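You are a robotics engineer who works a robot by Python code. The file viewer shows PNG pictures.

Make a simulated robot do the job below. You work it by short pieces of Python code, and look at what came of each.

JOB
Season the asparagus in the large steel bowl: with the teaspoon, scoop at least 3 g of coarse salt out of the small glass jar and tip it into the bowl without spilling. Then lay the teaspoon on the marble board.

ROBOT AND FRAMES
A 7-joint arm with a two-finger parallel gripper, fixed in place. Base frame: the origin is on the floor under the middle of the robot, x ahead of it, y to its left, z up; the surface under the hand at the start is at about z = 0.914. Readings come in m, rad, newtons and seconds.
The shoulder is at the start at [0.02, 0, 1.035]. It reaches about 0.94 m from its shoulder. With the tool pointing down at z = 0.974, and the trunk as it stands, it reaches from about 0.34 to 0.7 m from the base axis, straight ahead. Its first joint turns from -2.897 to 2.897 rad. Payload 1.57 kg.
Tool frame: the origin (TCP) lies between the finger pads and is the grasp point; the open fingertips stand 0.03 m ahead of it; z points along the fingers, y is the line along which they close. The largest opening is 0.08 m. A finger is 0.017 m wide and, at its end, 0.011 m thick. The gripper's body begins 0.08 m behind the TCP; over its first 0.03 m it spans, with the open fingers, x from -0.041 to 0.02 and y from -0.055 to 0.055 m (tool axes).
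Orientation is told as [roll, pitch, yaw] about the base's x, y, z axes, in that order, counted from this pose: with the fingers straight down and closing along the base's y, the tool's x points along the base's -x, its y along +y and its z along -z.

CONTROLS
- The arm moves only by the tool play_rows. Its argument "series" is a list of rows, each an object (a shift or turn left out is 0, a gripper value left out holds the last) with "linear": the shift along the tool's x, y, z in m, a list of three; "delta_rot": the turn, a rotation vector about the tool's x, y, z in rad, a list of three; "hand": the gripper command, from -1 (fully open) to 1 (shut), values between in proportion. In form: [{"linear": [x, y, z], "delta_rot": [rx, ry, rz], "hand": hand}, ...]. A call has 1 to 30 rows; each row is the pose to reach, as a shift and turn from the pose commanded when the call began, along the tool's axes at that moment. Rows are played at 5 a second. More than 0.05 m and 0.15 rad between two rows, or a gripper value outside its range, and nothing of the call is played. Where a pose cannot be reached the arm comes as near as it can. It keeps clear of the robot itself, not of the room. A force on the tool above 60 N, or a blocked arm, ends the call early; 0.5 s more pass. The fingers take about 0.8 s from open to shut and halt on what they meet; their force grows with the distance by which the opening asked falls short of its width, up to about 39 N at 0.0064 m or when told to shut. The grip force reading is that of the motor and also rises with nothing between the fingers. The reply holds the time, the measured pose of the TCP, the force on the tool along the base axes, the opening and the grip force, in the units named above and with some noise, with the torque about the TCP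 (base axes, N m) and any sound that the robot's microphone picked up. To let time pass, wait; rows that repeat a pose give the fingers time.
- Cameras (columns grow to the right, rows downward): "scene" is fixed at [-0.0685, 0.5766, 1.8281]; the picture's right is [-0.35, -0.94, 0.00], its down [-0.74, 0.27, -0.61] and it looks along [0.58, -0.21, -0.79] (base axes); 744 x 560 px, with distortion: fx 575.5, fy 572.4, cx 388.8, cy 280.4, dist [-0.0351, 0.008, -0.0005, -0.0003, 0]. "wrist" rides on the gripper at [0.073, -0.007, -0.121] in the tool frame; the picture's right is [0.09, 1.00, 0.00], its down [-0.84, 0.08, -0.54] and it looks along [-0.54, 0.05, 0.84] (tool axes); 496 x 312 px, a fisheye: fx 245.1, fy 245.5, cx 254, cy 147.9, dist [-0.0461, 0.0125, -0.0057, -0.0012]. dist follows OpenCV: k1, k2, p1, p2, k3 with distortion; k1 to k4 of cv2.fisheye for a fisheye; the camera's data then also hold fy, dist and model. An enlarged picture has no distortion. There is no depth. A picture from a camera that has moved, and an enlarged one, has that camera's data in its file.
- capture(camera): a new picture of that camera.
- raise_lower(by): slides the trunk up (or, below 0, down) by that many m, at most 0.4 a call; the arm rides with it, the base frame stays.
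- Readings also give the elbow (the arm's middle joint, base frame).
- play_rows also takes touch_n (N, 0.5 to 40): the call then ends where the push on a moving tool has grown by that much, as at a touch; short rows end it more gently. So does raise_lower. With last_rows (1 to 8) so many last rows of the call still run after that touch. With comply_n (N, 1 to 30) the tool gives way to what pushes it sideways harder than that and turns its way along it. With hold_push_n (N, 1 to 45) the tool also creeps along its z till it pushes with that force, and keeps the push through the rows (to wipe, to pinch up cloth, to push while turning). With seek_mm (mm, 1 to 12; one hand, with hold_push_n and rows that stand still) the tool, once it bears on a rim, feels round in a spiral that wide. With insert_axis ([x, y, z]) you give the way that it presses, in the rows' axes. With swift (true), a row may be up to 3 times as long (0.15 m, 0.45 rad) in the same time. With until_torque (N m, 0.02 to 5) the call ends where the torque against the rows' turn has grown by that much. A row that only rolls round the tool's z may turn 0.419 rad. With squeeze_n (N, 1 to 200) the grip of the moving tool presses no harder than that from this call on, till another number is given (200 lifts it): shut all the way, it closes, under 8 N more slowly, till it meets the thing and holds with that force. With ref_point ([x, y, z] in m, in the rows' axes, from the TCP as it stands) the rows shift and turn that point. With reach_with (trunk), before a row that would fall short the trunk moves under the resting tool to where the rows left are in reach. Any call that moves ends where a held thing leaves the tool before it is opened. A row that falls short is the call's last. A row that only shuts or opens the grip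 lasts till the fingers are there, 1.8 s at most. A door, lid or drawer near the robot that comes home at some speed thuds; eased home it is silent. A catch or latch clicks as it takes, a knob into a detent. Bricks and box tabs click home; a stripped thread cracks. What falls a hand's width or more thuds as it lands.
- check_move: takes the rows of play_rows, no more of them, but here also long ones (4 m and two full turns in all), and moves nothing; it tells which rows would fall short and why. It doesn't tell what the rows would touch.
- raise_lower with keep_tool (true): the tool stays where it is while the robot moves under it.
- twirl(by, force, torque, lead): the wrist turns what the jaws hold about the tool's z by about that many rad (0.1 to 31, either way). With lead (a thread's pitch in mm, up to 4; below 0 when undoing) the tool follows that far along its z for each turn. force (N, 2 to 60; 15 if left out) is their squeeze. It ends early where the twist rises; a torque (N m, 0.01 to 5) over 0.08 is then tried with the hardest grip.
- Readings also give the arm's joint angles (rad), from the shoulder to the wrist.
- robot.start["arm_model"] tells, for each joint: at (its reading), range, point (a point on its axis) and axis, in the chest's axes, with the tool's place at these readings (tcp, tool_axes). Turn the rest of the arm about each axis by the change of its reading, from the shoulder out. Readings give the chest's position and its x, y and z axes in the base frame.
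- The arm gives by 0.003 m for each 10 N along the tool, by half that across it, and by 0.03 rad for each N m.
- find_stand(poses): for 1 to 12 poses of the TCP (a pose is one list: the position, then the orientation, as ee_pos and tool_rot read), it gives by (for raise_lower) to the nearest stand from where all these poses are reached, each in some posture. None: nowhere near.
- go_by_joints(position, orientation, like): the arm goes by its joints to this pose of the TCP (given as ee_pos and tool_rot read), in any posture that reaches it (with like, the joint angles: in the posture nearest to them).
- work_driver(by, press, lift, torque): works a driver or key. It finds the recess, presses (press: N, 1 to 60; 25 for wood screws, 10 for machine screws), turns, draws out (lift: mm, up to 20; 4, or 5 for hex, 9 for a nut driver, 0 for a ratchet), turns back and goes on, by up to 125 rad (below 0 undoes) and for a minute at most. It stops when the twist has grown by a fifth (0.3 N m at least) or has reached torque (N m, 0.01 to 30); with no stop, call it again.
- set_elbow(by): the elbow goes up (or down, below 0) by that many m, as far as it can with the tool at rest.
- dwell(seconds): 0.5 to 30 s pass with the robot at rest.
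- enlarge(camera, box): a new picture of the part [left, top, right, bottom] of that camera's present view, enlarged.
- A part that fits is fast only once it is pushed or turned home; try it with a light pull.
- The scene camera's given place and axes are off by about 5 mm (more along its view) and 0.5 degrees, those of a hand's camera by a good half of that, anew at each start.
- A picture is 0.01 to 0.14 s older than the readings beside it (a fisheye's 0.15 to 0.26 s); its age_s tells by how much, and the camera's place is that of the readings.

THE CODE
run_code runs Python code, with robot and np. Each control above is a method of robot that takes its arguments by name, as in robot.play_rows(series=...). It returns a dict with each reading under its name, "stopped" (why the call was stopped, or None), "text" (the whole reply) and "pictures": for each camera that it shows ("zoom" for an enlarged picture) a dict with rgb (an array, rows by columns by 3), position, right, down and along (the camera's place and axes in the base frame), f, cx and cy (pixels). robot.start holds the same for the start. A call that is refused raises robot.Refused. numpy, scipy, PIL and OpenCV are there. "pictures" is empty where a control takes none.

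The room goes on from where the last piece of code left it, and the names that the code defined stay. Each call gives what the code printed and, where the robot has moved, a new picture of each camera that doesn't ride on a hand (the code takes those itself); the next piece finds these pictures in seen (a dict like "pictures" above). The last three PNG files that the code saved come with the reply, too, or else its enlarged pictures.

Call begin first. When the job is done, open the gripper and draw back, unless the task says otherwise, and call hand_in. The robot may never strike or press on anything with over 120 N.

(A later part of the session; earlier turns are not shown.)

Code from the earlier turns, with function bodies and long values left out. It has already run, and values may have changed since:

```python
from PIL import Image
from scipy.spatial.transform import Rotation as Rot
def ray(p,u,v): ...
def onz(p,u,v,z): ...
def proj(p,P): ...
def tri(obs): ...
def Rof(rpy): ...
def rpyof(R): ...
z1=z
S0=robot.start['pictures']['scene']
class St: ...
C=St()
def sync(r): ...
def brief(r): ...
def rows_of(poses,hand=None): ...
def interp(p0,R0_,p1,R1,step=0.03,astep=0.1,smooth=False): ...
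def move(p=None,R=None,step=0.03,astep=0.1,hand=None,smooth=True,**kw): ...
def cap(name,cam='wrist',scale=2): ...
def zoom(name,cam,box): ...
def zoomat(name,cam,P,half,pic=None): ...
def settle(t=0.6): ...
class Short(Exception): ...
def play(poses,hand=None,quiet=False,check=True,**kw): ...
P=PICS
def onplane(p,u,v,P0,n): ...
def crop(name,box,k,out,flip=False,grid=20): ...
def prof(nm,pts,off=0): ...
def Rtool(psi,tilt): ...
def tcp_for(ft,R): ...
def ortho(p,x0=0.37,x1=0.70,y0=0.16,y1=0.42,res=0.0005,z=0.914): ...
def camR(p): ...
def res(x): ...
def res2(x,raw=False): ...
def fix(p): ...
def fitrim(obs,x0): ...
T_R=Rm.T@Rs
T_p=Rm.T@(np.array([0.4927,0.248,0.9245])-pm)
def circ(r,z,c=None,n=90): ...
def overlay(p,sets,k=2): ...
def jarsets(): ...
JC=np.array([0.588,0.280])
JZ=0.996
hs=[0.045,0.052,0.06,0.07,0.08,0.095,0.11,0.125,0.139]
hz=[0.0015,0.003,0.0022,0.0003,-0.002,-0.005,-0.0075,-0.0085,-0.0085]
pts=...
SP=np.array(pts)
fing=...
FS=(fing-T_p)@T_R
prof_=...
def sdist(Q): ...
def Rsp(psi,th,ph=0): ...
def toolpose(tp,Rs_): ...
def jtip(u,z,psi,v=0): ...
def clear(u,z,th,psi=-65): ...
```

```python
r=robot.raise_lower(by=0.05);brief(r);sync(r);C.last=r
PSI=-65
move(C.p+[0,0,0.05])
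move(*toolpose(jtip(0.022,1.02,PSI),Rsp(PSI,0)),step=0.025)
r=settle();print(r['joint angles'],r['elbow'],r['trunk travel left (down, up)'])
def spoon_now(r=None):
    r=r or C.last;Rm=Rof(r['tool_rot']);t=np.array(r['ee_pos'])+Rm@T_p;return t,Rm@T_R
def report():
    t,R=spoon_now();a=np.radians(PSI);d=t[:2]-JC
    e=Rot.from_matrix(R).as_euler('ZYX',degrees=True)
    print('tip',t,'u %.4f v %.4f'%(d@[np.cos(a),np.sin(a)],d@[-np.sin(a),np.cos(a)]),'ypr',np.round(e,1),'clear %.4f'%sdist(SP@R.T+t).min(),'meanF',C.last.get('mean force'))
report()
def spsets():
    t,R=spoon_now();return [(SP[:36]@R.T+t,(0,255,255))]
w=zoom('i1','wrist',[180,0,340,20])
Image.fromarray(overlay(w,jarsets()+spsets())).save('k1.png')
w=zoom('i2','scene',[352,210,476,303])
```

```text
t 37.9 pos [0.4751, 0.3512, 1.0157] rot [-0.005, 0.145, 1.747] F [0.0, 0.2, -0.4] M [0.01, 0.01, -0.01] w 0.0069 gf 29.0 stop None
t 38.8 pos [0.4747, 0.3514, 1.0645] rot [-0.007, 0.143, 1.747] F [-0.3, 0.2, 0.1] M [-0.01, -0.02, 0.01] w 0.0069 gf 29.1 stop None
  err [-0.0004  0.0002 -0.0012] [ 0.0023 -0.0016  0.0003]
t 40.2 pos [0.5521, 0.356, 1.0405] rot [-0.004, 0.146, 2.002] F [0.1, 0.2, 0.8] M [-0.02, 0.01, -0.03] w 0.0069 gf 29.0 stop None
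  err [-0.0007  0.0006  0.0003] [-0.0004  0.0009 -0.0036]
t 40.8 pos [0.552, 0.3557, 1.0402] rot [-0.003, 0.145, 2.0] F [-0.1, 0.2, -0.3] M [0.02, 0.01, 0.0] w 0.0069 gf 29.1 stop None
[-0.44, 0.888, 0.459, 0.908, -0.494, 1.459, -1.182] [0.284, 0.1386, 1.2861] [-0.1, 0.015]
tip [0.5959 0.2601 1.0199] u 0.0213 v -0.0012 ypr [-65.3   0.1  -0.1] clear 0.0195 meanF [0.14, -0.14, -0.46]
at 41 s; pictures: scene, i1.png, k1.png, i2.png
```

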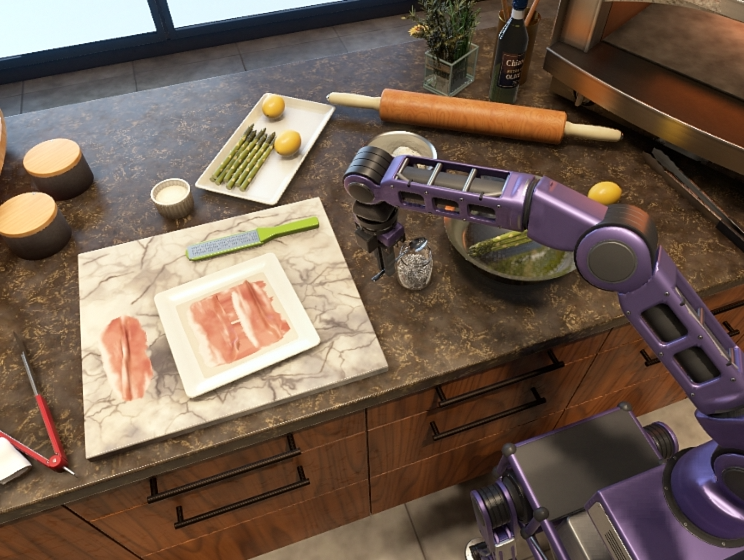

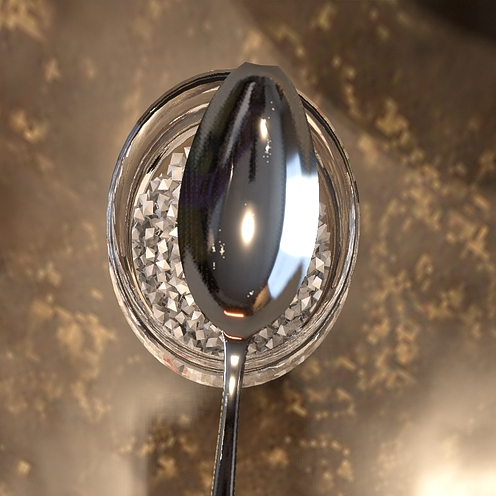

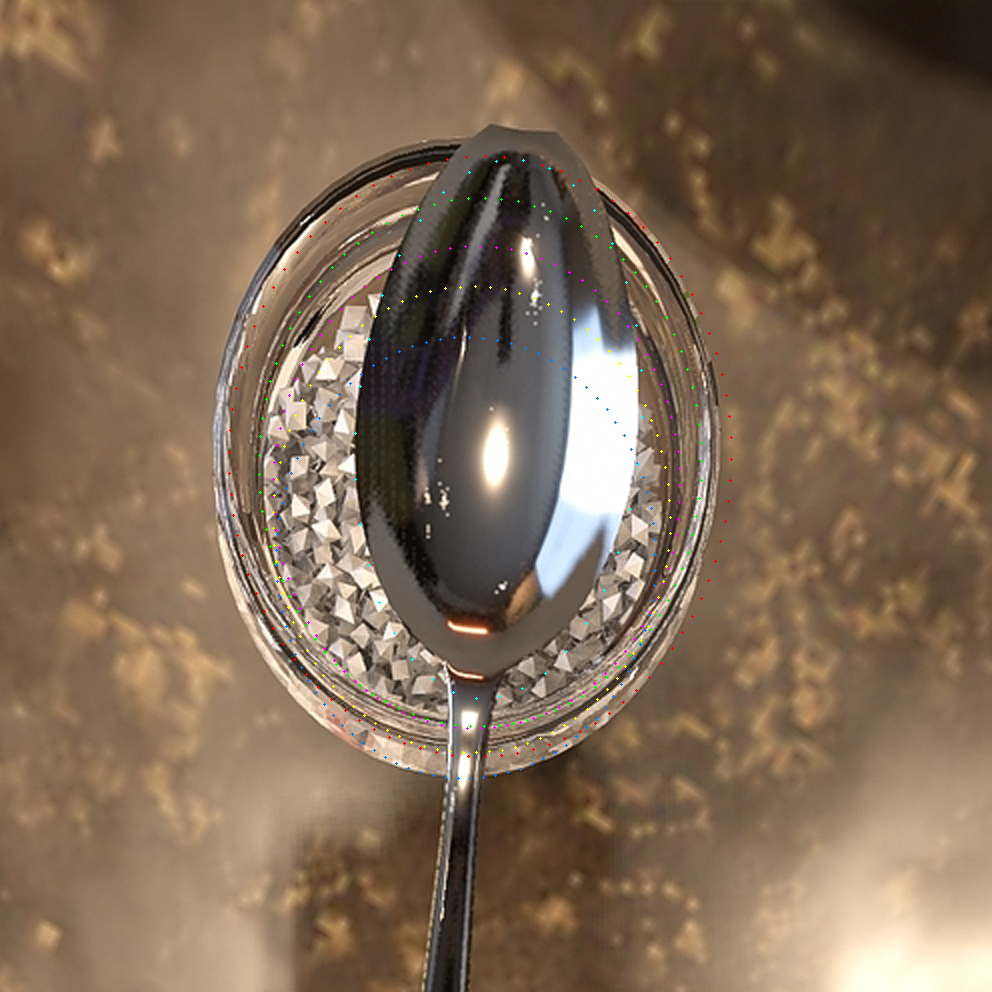

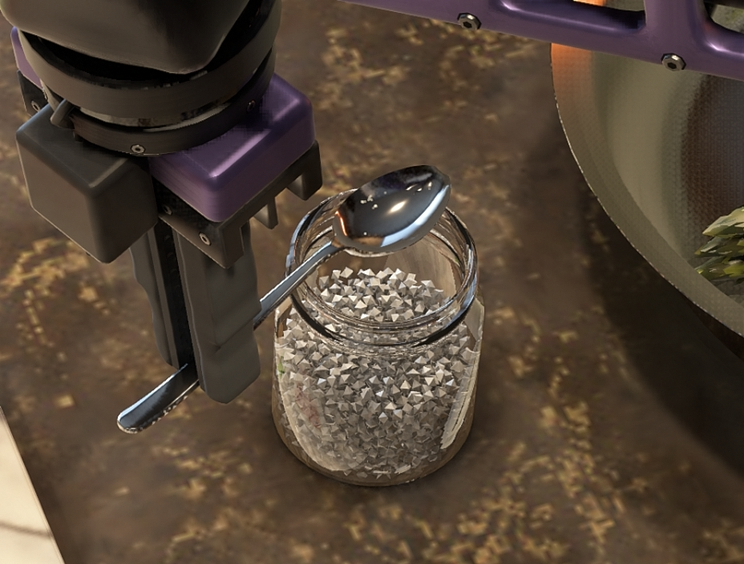

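```python
JC=np.array([0.5895,0.280])
SP[:180,0]=-0.045+(SP[:180,0]+0.045)*(0.0465/0.045)
def spath(keys,lin=0.006,ang=3.0,ease=True):
    # keys: list of (tip xyz, psi, th, ph), first is the present one
    K=np.array([np.r_[k[0],k[1],k[2],k[3]] for k in keys],float)
    d=np.maximum(np.linalg.norm(np.diff(K[:,:3],axis=0),axis=1)/lin,np.linalg.norm(np.diff(K[:,3:],axis=0),axis=1)/ang)
    cs=np.r_[0,np.cumsum(d)];n=max(1,int(np.ceil(cs[-1]*(1.4 if ease else 1))))
    out=[]
    for i in range(1,n+1):
        s=i/n
        if ease: s=s*s*(3-2*s)
        k=[np.interp(s*cs[-1],cs,K[:,j]) for j in range(6)]
        out.append(toolpose(k[:3],Rsp(*k[3:])))
    return out
def cur():
    t=C.p+C.R@T_p;e=Rot.from_matrix(C.R@T_R).as_euler('ZYX',degrees=True);return (t,*e)
def jk(u,z,th,v=0): return (jtip(u,z,PSI,v),PSI,th,0)
def minclear(ps): return min(sdist(np.vstack([SP,FS])@(R@T_R).T+p+R@T_p).min() for p,R in ps)
def look(tag,box=[352,210,476,303]):
    w=zoom(tag+'w','wrist',[180,0,340,20])
    Image.fromarray(overlay(w,jarsets()[:2]+spsets())).save(tag+'w.png')
    zoom(tag+'s','scene',box)
ps=spath([cur(),jk(0.015,1.015,30),jk(0.004,1.005,66)],lin=0.01,ang=5);print(len(ps),minclear(ps))
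play(ps)
ps=spath([cur(),jk(0.002,0.966,66)],lin=0.006);print(len(ps),minclear(ps))
play(ps)
r=settle();print(r['joint angles'],r['elbow']);report();look('j')
```

```text
19 0.019841965538357837
t 44.9 pos [0.5787, 0.299, 1.1092] rot [0.0, -1.011, 2.003] F [-0.3, -0.6, -0.4] M [-0.01, 0.03, -0.03] w 0.0069 gf 28.8 stop None
  err [-0.0021  0.0006 -0.0001] [0.0041 0.0032 0.0008]
10 0.00646002814738313
t 47.1 pos [0.5798, 0.3001, 1.0695] rot [0.001, -1.011, 2.001] F [-0.1, 0.2, -0.4] M [0.0, 0.02, 0.02] w 0.0069 gf 29.1 stop None
  err [-0.0002 -0.0001 -0.0008] [ 0.0039  0.0036 -0.0004]
t 47.7 pos [0.5795, 0.3004, 1.07] rot [0.001, -1.009, 2.003] F [0.2, 0.1, -0.6] M [-0.02, -0.01, 0.01] w 0.0069 gf 28.8 stop None
[0.187, 1.093, 0.927, 0.979, 0.22, 1.37, -1.665] [0.35, -0.0314, 1.2302]
tip [0.5896 0.2786 0.9656] u 0.0013 v -0.0005 ypr [-65.1  66.2  -0.2] clear 0.0058 meanF [-0.02, -0.21, -0.56]
at 48 s; pictures: scene, jw.png, js.png
```

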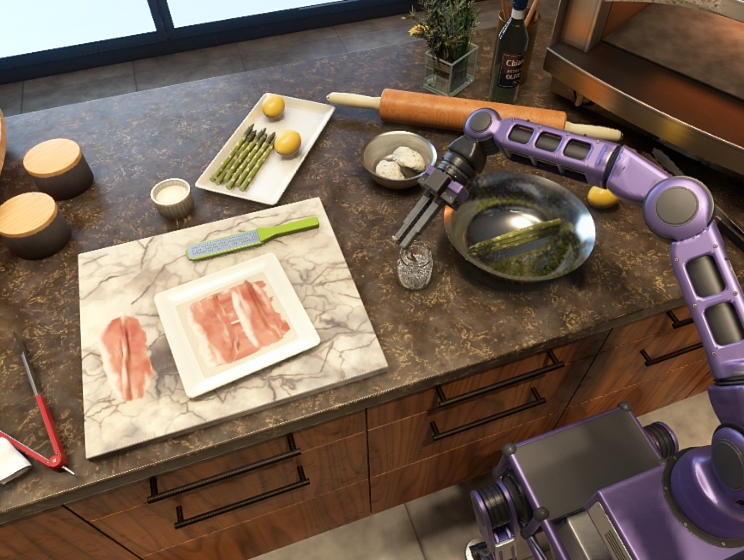

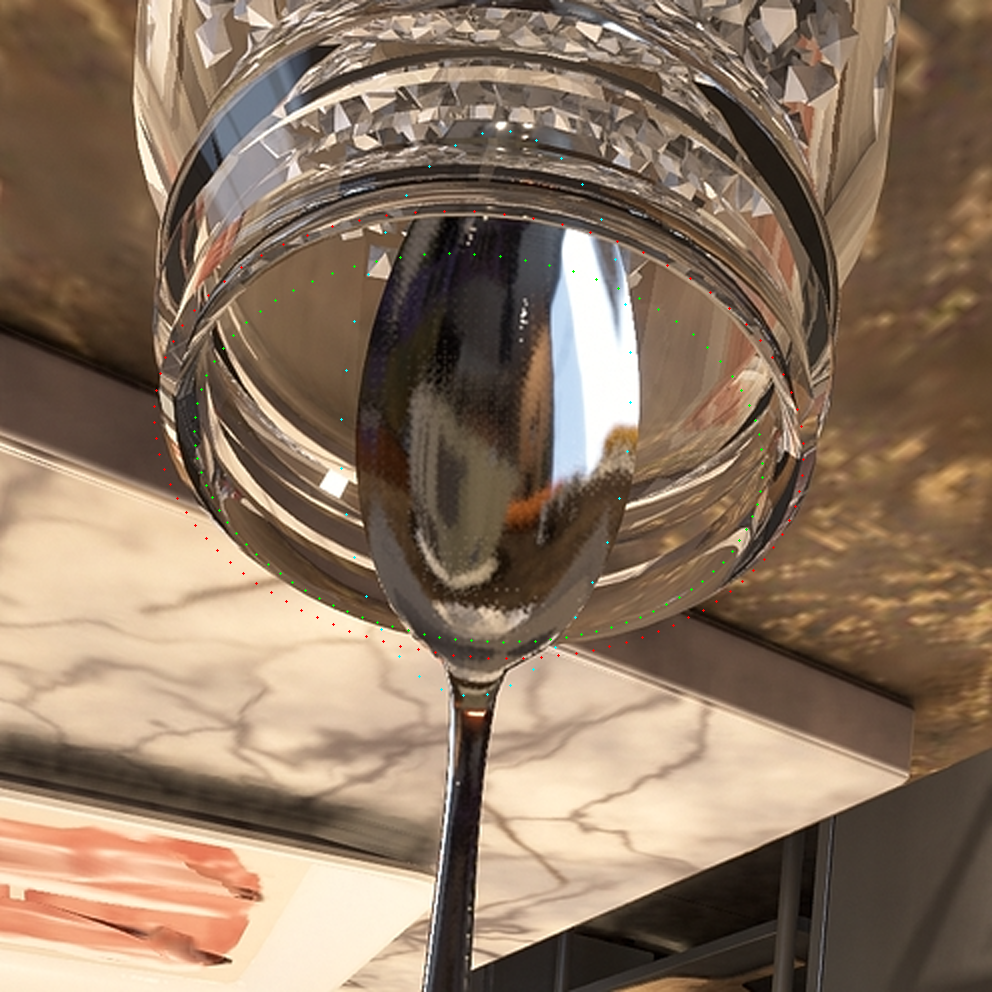

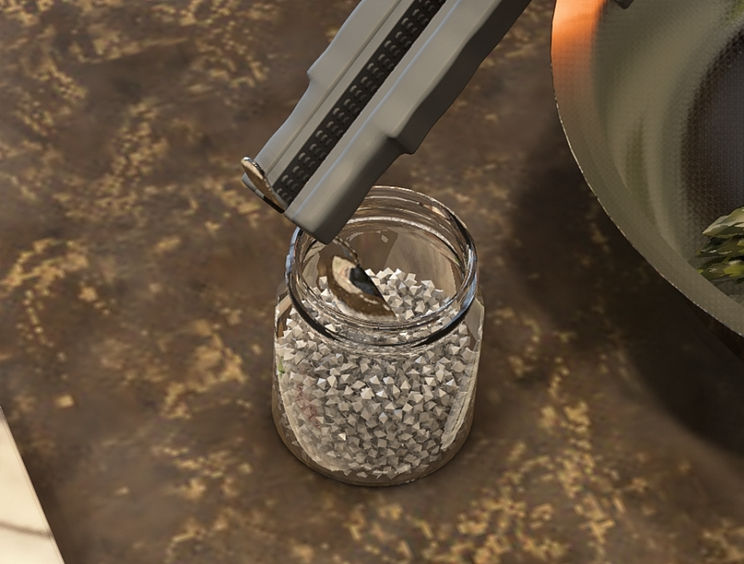

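```python
JC=np.array([0.5893,0.279]);JZ=0.995;prof_[4,1]=prof_[5,1]=JZ
ps=spath([cur(),jk(0.005,0.950,66)],lin=0.002);print(len(ps),minclear(ps))
r=play(ps,touch_n=3.0)
r=settle(1.0);report()
if not r['stopped']:
    ps=spath([cur(),jk(0.011,0.938,65)],lin=0.0015);print(len(ps),minclear(ps))
    r=play(ps,touch_n=3.0)
    r=settle(1.0);report()
look('k')
```

```text
12 0.005701461575208504
t 50.3 pos [0.5808, 0.2958, 1.0538] rot [0.001, -1.009, 2.003] F [0.5, 0.8, -0.5] M [-0.01, 0.01, -0.01] w 0.0069 gf 29.4 stop None
  err [-0.0003 -0.0007 -0.0005] [0.0021 0.0028 0.0016]
t 51.4 pos [0.5808, 0.2959, 1.0538] rot [0.001, -1.009, 2.003] F [-0.1, -0.2, 0.2] M [0.01, -0.01, 0.0] w 0.0069 gf 29.5 stop None
tip [0.5909 0.2741 0.9494] u 0.0051 v -0.0006 ypr [-65.1  66.2  -0.2] clear 0.0094 meanF [0.15, 0.3, 0.16]
13 0.006987629892890397
t 54.4 pos [0.5823, 0.2926, 1.0395] rot [0.001, -0.995, 2.003] F [-0.1, 0.0, 0.2] M [0.0, 0.01, -0.01] w 0.0069 gf 28.6 stop None
  err [-0.0005 -0.0001 -0.0024] [0.0052 0.0043 0.0016]
t 55.5 pos [0.5822, 0.2927, 1.0397] rot [0.001, -0.995, 2.003] F [-0.2, -0.1, 1.3] M [-0.03, 0.01, -0.01] w 0.0069 gf 29.2 stop None
tip [0.5929 0.2696 0.9357] u 0.0101 v -0.0007 ypr [-65.1  65.4  -0.2] clear 0.0052 meanF [0.14, 0.17, 0.8]
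at 57 s; pictures: scene, kw.png, ks.png
```

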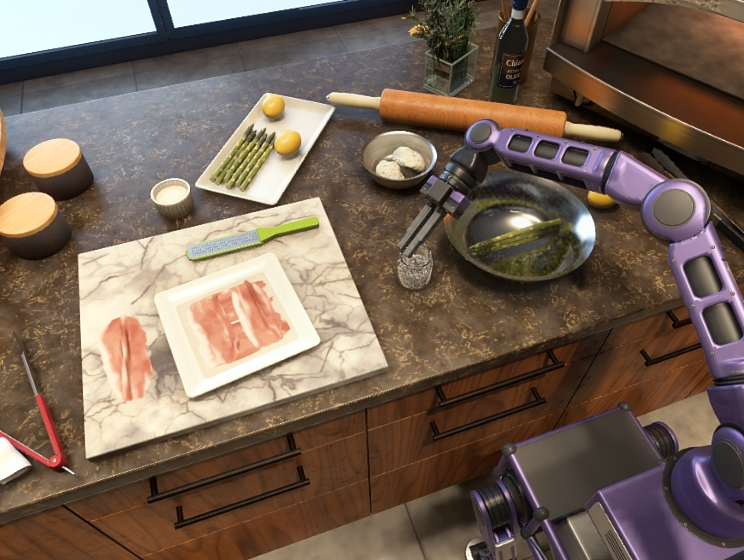

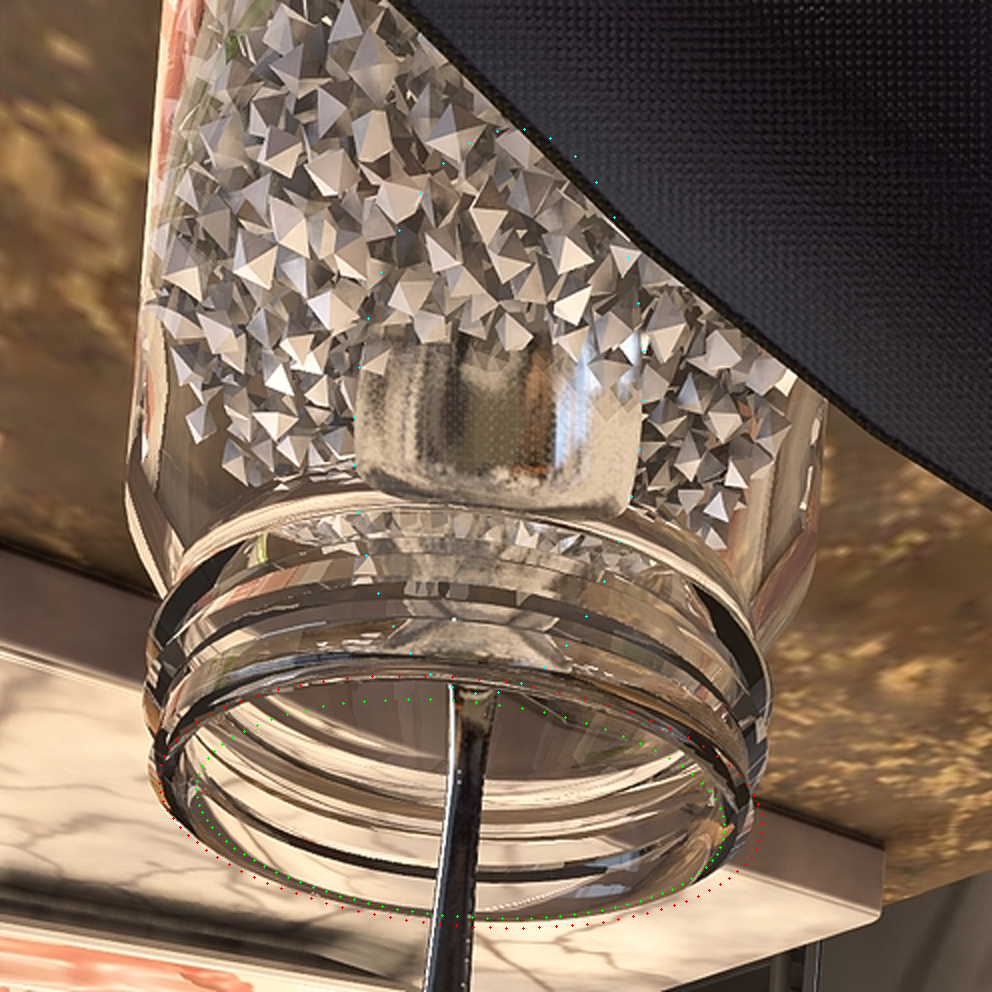

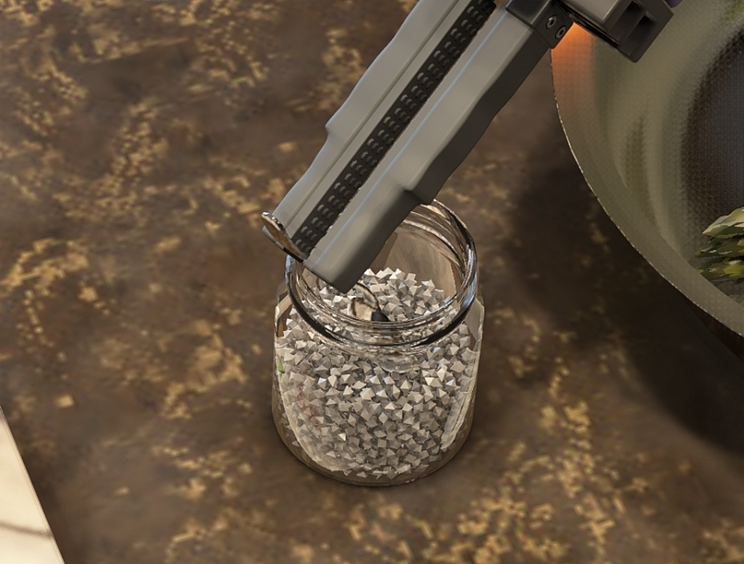

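```python
print('cam',P['kw']['position'])
ps=spath([cur(),jk(0.018,0.9365,60),jk(0.0245,0.938,55)],lin=0.0015,ang=1.0);print(len(ps),minclear(ps))
r=play(ps,touch_n=3.0)
r=settle(1.0);report()
look('l')
```

```text
cam [0.6479 0.1673 1.0436]
14 0.0044627126144155494
t 63.0 pos [0.5796, 0.2975, 1.0331] rot [-0.001, -0.824, 2.004] F [0.1, 1.4, 0.3] M [0.04, 0.0, 0.01] w 0.0069 gf 29.4 stop None
  err [-0.0015  0.0011 -0.0027] [0.0086 0.0055 0.0008]
t 64.1 pos [0.5797, 0.2974, 1.033] rot [-0.001, -0.824, 2.004] F [-0.3, 0.4, 0.0] M [0.03, -0.01, 0.01] w 0.0069 gf 29.1 stop None
tip [0.5978 0.2586 0.9348] u 0.0221 v -0.0009 ypr [-65.1  55.6  -0.1] clear 0.0012 meanF [0.13, 0.7, 0.42]
at 65 s; pictures: scene, lw.png, ls.png
```

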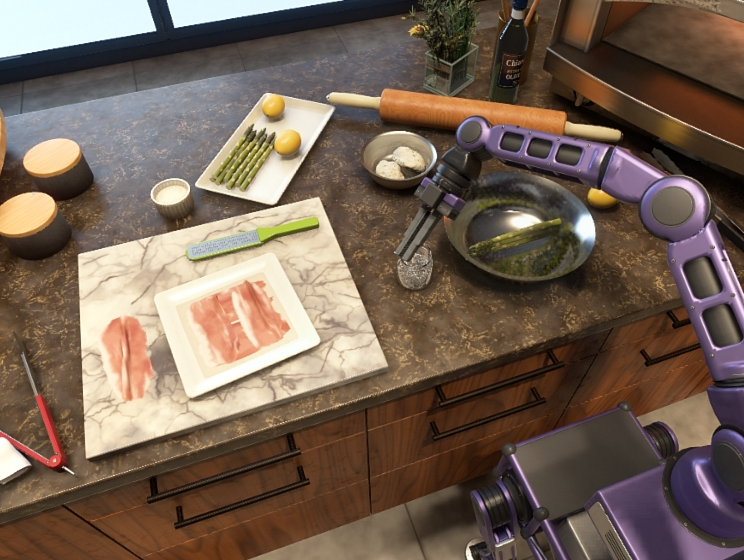

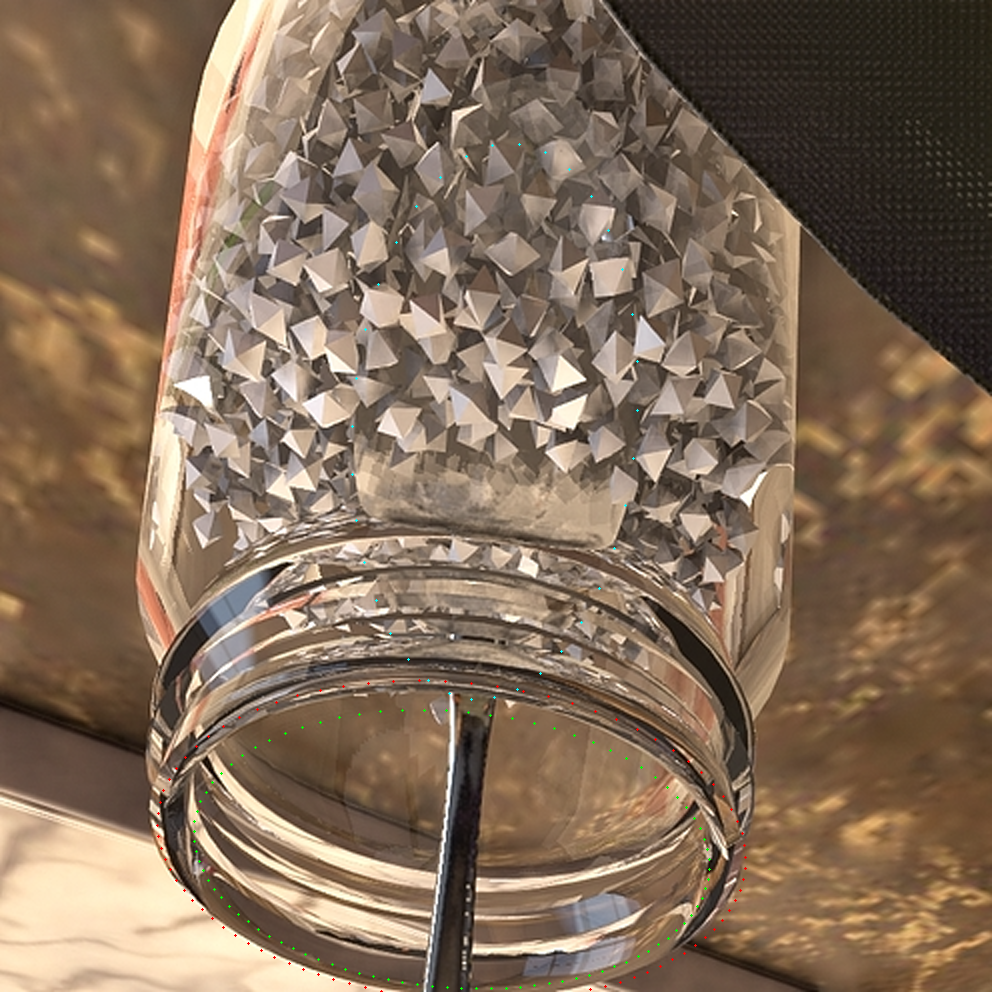

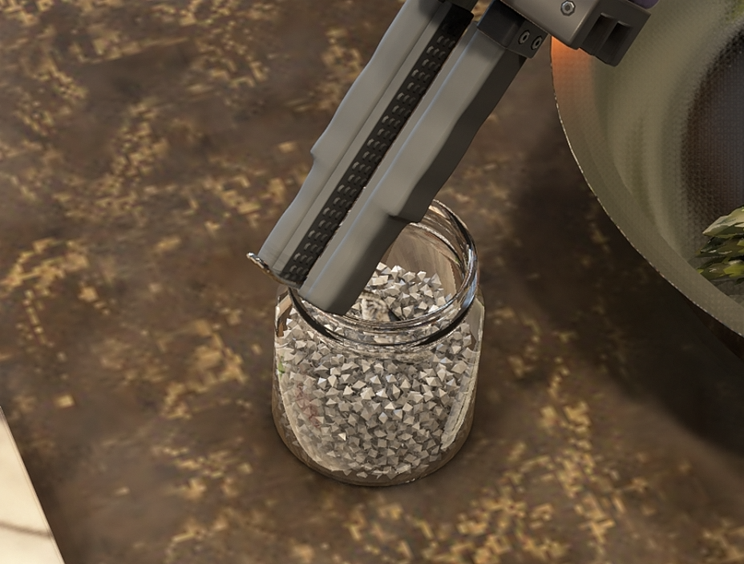

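```python
for k in [(0.0265,0.946,49.5),(0.027,0.954,43.5)]:
    ps=spath([cur(),jk(*k)],lin=0.0015,ang=1.2);print(len(ps),minclear(ps))
    r=play(ps,touch_n=3.0,quiet=True)
    if r['stopped']: break
    r=settle(0.8);report()
look('m')
```

```text
8 0.002525827927504741
t 71.3 pos [0.5789, 0.3028, 1.0389] rot [-0.002, -0.724, 2.004] F [0.0, 0.7, -0.8] M [0.04, 0.03, -0.03] w 0.0069 gf 28.8 stop None
tip [0.601  0.2553 0.9455] u 0.0264 v 0.0006 ypr [-65.1  49.8  -0.1] clear 0.0026 meanF [-0.29, 0.04, -0.31]
8 0.001911938443481559
t 74.2 pos [0.5736, 0.3127, 1.039] rot [-0.004, -0.62, 2.009] F [0.0, -0.1, -0.5] M [0.0, 0.02, 0.03] w 0.0069 gf 29.2 stop None
tip [0.6    0.2568 0.9515] u 0.0246 v 0.0004 ypr [-64.8  43.9   0. ] clear 0.0017 meanF [-0.1, -0.05, -0.65]
at 75 s; pictures: scene, mw.png, ms.png
```

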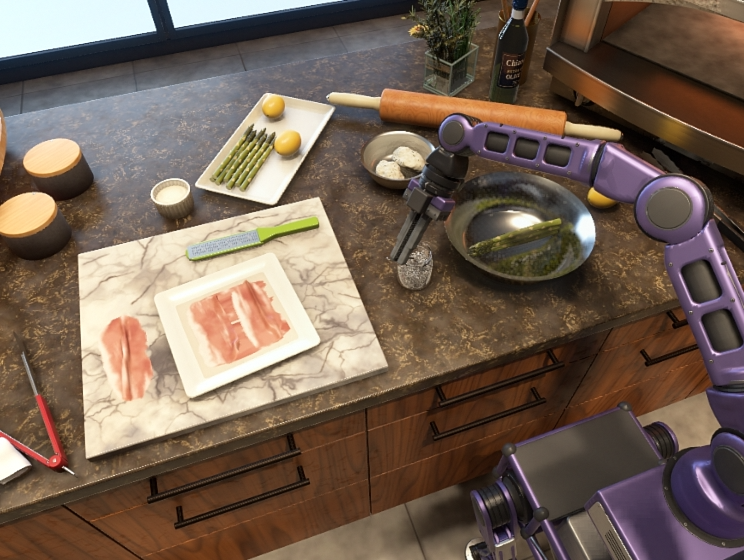

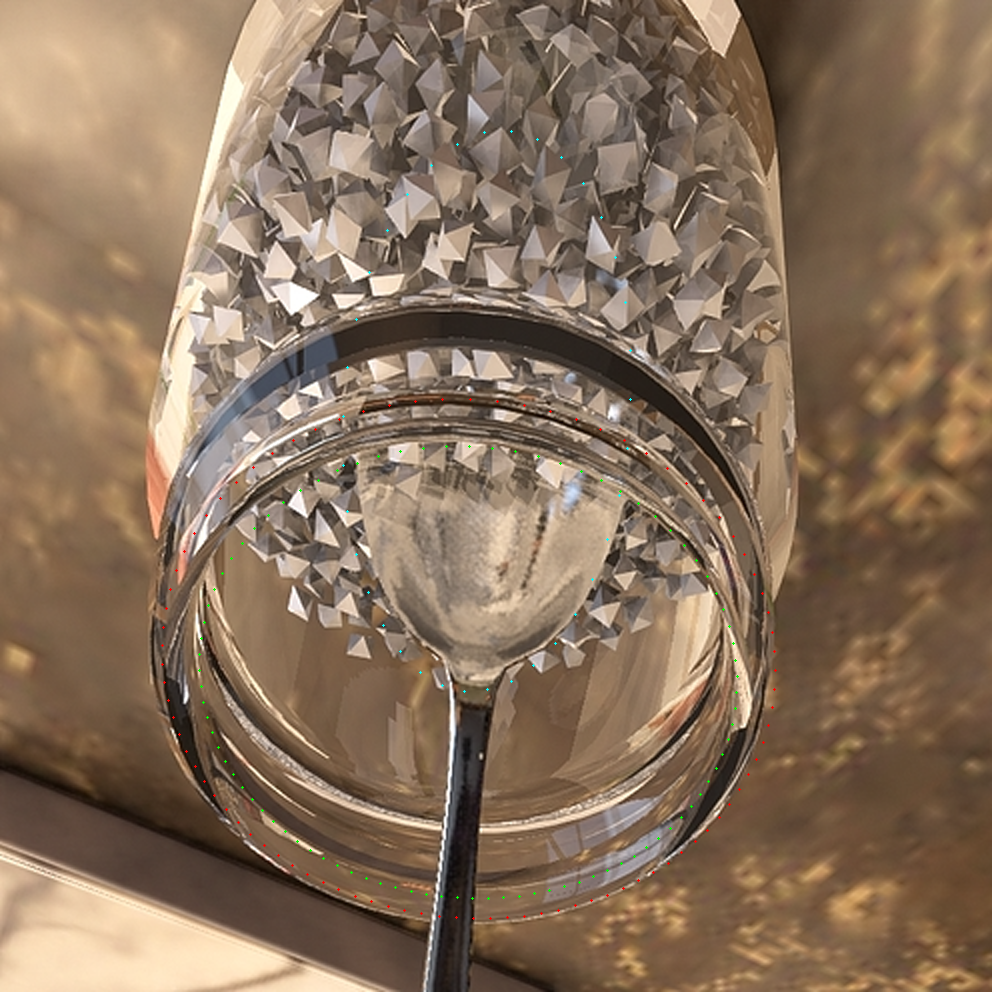

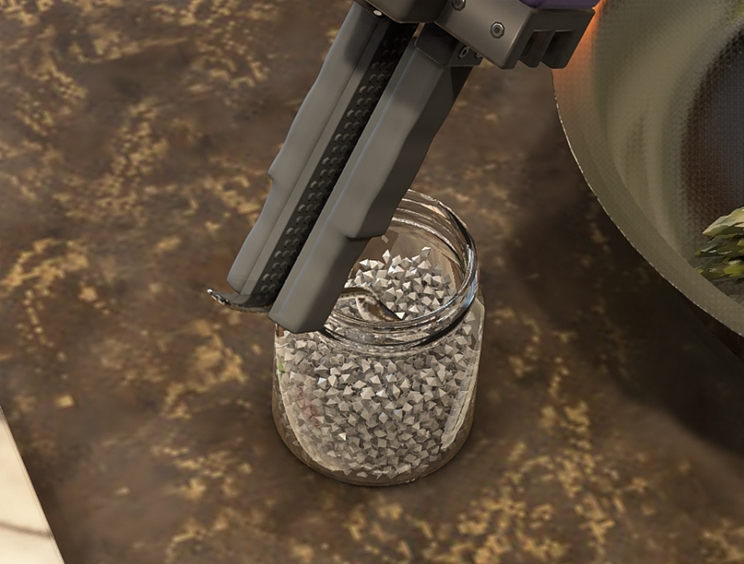

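```python
for k in [(0.027,0.962,37.5),(0.0265,0.969,31.5),(0.024,0.976,25.5)]:
    ps=spath([cur(),jk(*k)],lin=0.002,ang=1.5);print(len(ps),minclear(ps))
    r=play(ps,touch_n=3.0,quiet=True)
    if r['stopped']: break
    r=settle(0.5);report()
look('n')
```

```text
6 0.0018099699895631552
t 80.8 pos [0.5712, 0.3184, 1.0414] rot [-0.002, -0.513, 2.005] F [-1.5, 0.7, 0.2] M [0.02, 0.0, 0.07] w 0.0069 gf 29.9 stop None
tip [0.6011 0.2542 0.961 ] u 0.0274 v 0.0003 ypr [-65.   37.8  -0.1] clear 0.0014 meanF [0.12, 0.07, -0.24]
6 0.0018399596394432852
t 83.0 pos [0.566, 0.3261, 1.0396] rot [-0.001, -0.41, 2.005] F [-0.1, -0.1, -0.5] M [-0.01, 0.0, -0.02] w 0.0069 gf 29.9 stop None
tip [0.5992 0.2548 0.9669] u 0.0262 v -0.0013 ypr [-65.   31.9  -0.2] clear 0.0025 meanF [0.29, 0.09, -0.06]
6 0.00207392767942977
t 85.3 pos [0.5618, 0.3355, 1.0379] rot [-0.005, -0.303, 2.006] F [-0.2, 0.4, 0.0] M [0.0, 0.01, 0.0] w 0.0069 gf 28.9 stop None
tip [0.5983 0.2576 0.974 ] u 0.0232 v -0.0009 ypr [-65.   25.7   0. ] clear 0.0024 meanF [-0.4, -0.05, -0.23]
at 85 s; pictures: scene, nw.png, ns.png
```

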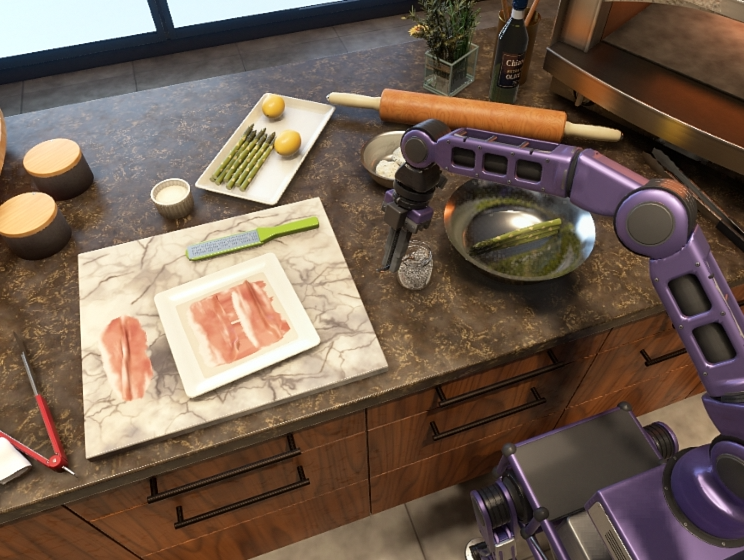

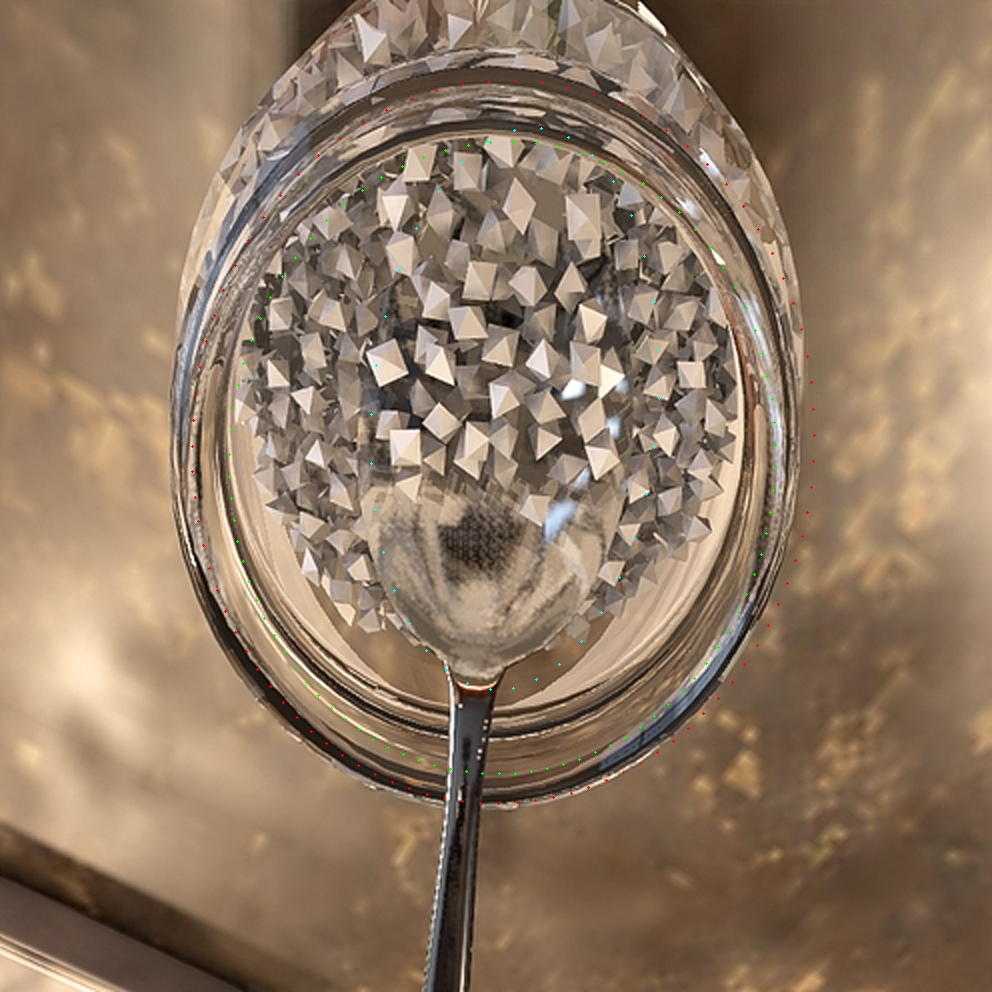

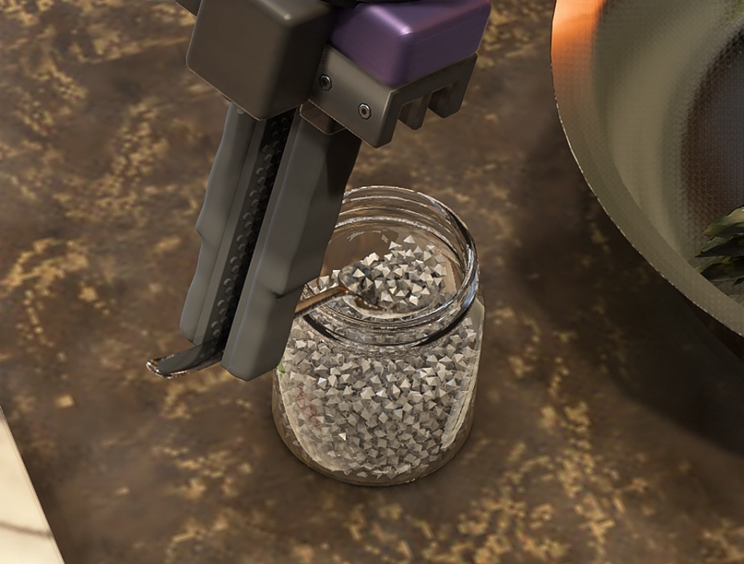

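```python
for k in [(0.022,0.983,20),(0.0215,0.990,13),(0.0215,0.997,5),(0.021,1.003,-2)]:
    ps=spath([cur(),jk(*k)],lin=0.002,ang=1.5);print(len(ps),minclear(ps))
    r=play(ps,touch_n=3.0,quiet=True)
    if r['stopped']: break
    r=settle(0.5);report()
look('o')
```

```text
6 0.0017087672170821705
t 87.5 pos [0.56, 0.3422, 1.0377] rot [-0.006, -0.207, 2.008] F [-0.3, 0.0, -0.6] M [0.01, -0.01, 0.01] w 0.0069 gf 28.8 stop None
tip [0.5991 0.2592 0.9824] u 0.0221 v 0.0005 ypr [-64.8  20.2   0.1] clear 0.0023 meanF [0.41, -0.03, -0.37]
7 0.002414718182028923
t 89.8 pos [0.5576, 0.3494, 1.0313] rot [-0.006, -0.084, 2.01] F [0.1, 0.0, 0.4] M [0.01, 0.01, -0.02] w 0.0069 gf 28.7 stop None
tip [0.5995 0.261  0.9877] u 0.0206 v 0.0016 ypr [-64.7  13.2   0.1] clear 0.0023 meanF [0.45, -0.16, -0.36]
8 0.0028129397156250423
t 92.2 pos [0.5543, 0.3542, 1.0257] rot [-0.006, 0.049, 2.01] F [-0.6, 0.8, -0.3] M [0.01, -0.01, 0.0] w 0.0069 gf 29.0 stop None
tip [0.5983 0.2613 0.9954] u 0.0198 v 0.0007 ypr [-64.7   5.6   0.1] clear 0.0032 meanF [0.22, 0.16, -0.36]
7 0.0035937686527462024
t 94.7 pos [0.5539, 0.3562, 1.0172] rot [-0.003, 0.178, 2.009] F [0.1, -0.7, -0.7] M [0.01, 0.0, 0.01] w 0.0069 gf 29.2 stop None
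tip [0.599  0.2605 1.0004] u 0.0209 v 0.0009 ypr [-64.8  -1.8  -0.1] clear 0.0029 meanF [-0.24, -0.11, -0.75]
at 95 s; pictures: scene, ow.png, os.png
```

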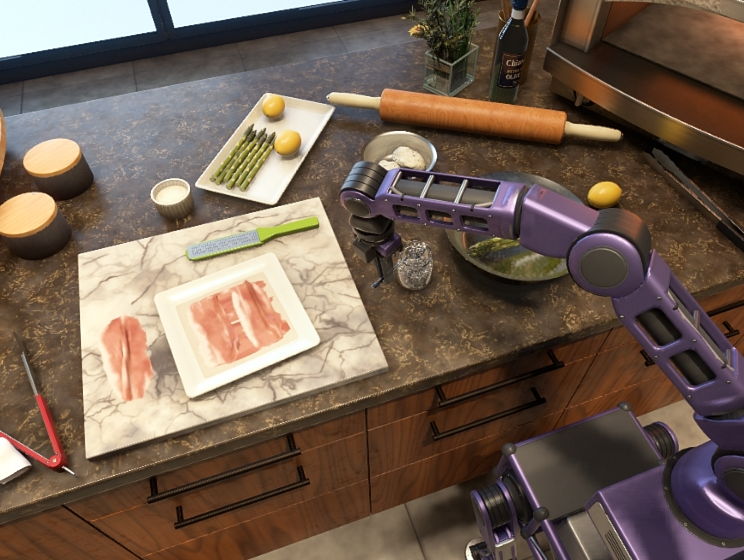

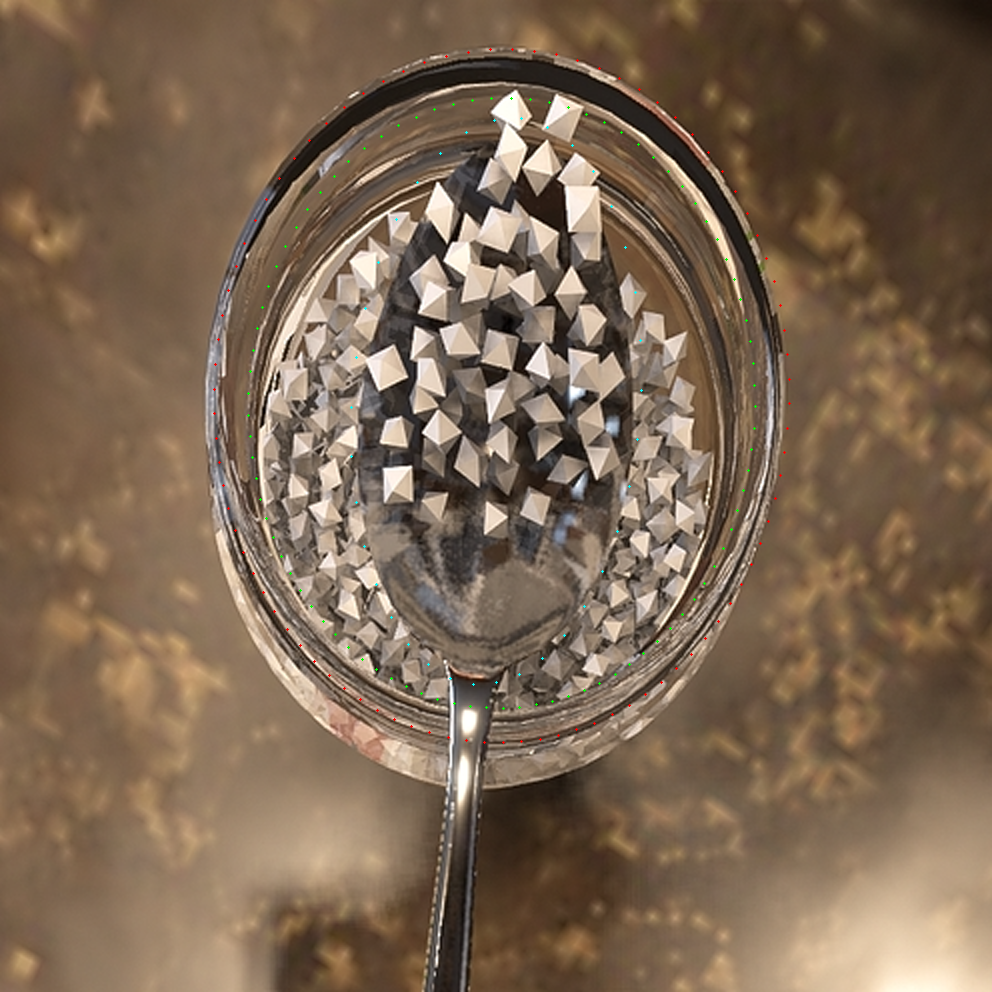

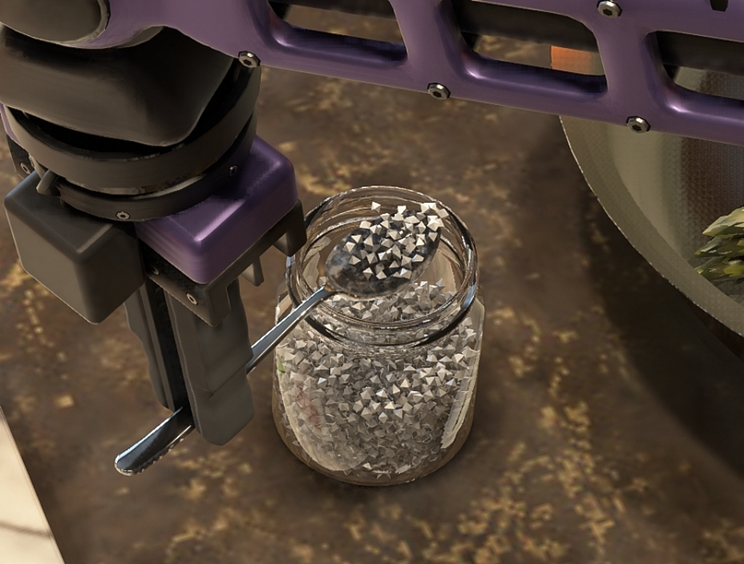

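```python
ps=spath([cur(),jk(0.018,1.014,-14)],lin=0.002,ang=1.5);print(len(ps),minclear(ps))
r=play(ps,quiet=True)
seq=[]
for i in range(5):
    for du in(0.002,-0.002): seq.append(toolpose(jtip(0.018+du,1.014,PSI),Rsp(PSI,-14)))
seq+= [toolpose(jtip(0.018,1.014,PSI),Rsp(PSI,-14))]*2
print(minclear(seq));r=play(seq,quiet=True)
r=settle(1.0);report()
look('p')
```

```text
12 0.005381619771118688
0.005872575217713204
t 101.1 pos [0.5519, 0.3601, 1.0081] rot [-0.007, 0.385, 2.007] F [-0.5, -0.1, -0.6] M [0.02, 0.01, -0.01] w 0.0069 gf 29.0 stop None
tip [0.5974 0.2633 1.0134] u 0.0177 v 0.0007 ypr [-64.9 -13.7   0.1] clear 0.0060 meanF [-0.03, 0.08, -0.22]
at 101 s; pictures: scene, pw.png, ps.png
```

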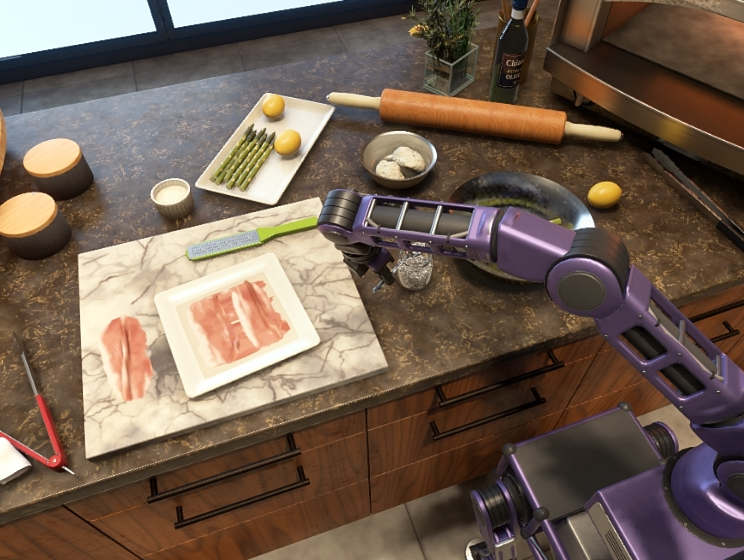

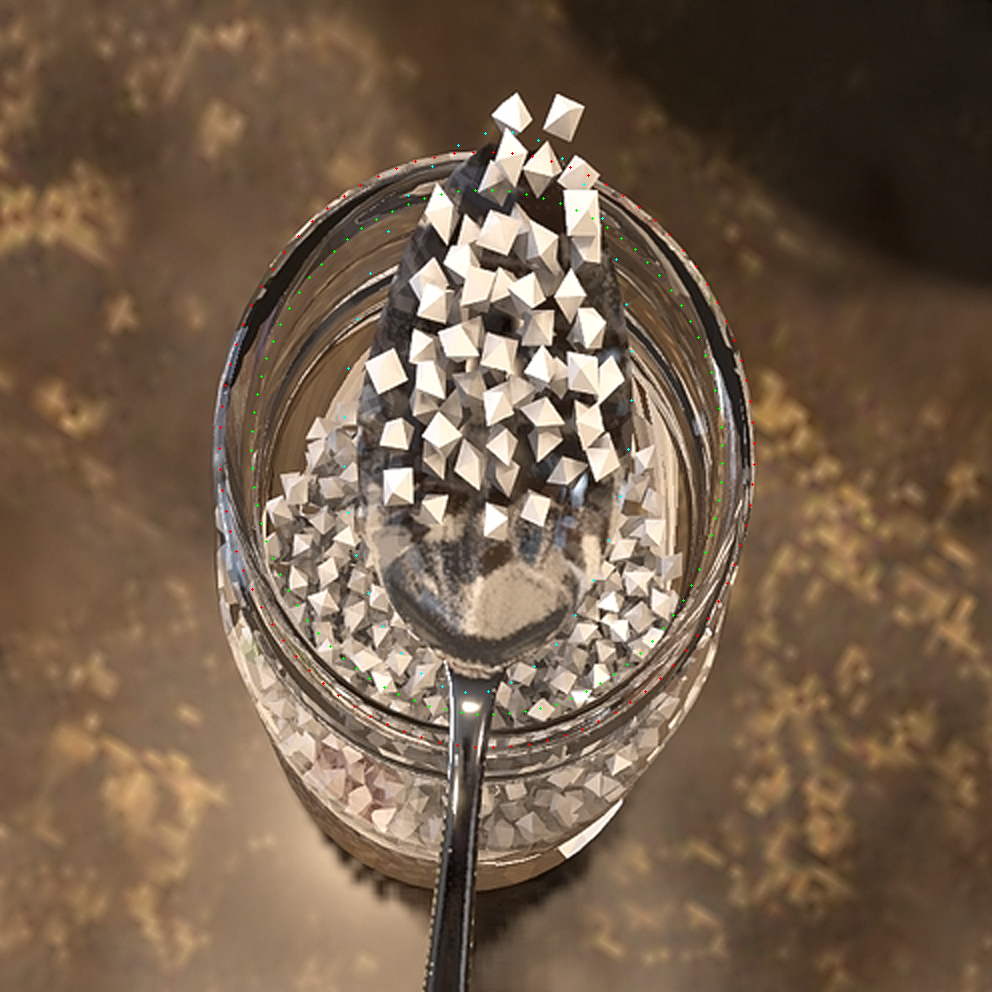

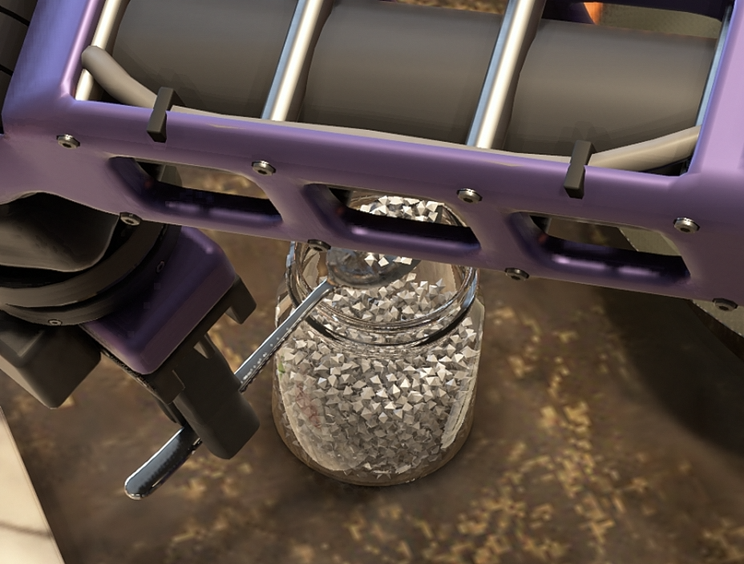

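```python
obs=[(S0,[(444,219),(595,236),(510,172),(535,281),(464,185),(570,193),(470,262),(580,265)]),
(fix(P['a1']),[(22,97),(75,33),(165,117),(125,57),(40,55)]),
(fix(P['b0']),[(47,13.5),(164,119),(125,56)])]
B,f_=fitrim(obs,[0.6,0.05,0.98,0.15]);print(B,np.round(f_,1))
print('asp',onz(S0,471,251,0.94),onz(S0,561,225,0.94))
print(tri([(S0,561,226),(fix(P['a1']),49,122),(fix(P['b0']),31,124)]))
print(tri([(S0,471,251),(fix(P['a1']),155,123)]))
Image.fromarray(overlay(S0,[(circ(B[3],B[2],B[:2]),(255,0,0))],3)[450:900,1250:1850]).save('k1.png')
Image.fromarray(overlay(P['d0'],[(circ(B[3],B[2],B[:2],300),(255,0,0)),(circ(0.08,0.914,B[:2],300),(0,255,0))],2)).save('k2.png')
```

```text
[0.5911 0.0557 0.9946 0.1486] [-1.  -0.2 -0.1 -1.1  0.2  1.3 -1.  -0.7 -0.9 -0.1  0.1  2.2  3.4 -3.6 -1.6  2.8]
asp [0.5945 0.1541 0.94  ] [ 0.5951 -0.0571  0.94  ]
(array([ 0.5825, -0.0419,  0.9681]), [0.009003514846216138, 0.0051531297500405394, 0.003928142690542984])
(array([0.5987, 0.1559, 0.9345]), [0.004131234848030795, 0.004131234848030766])
at 101 s; pictures: k1.png, k2.png
```

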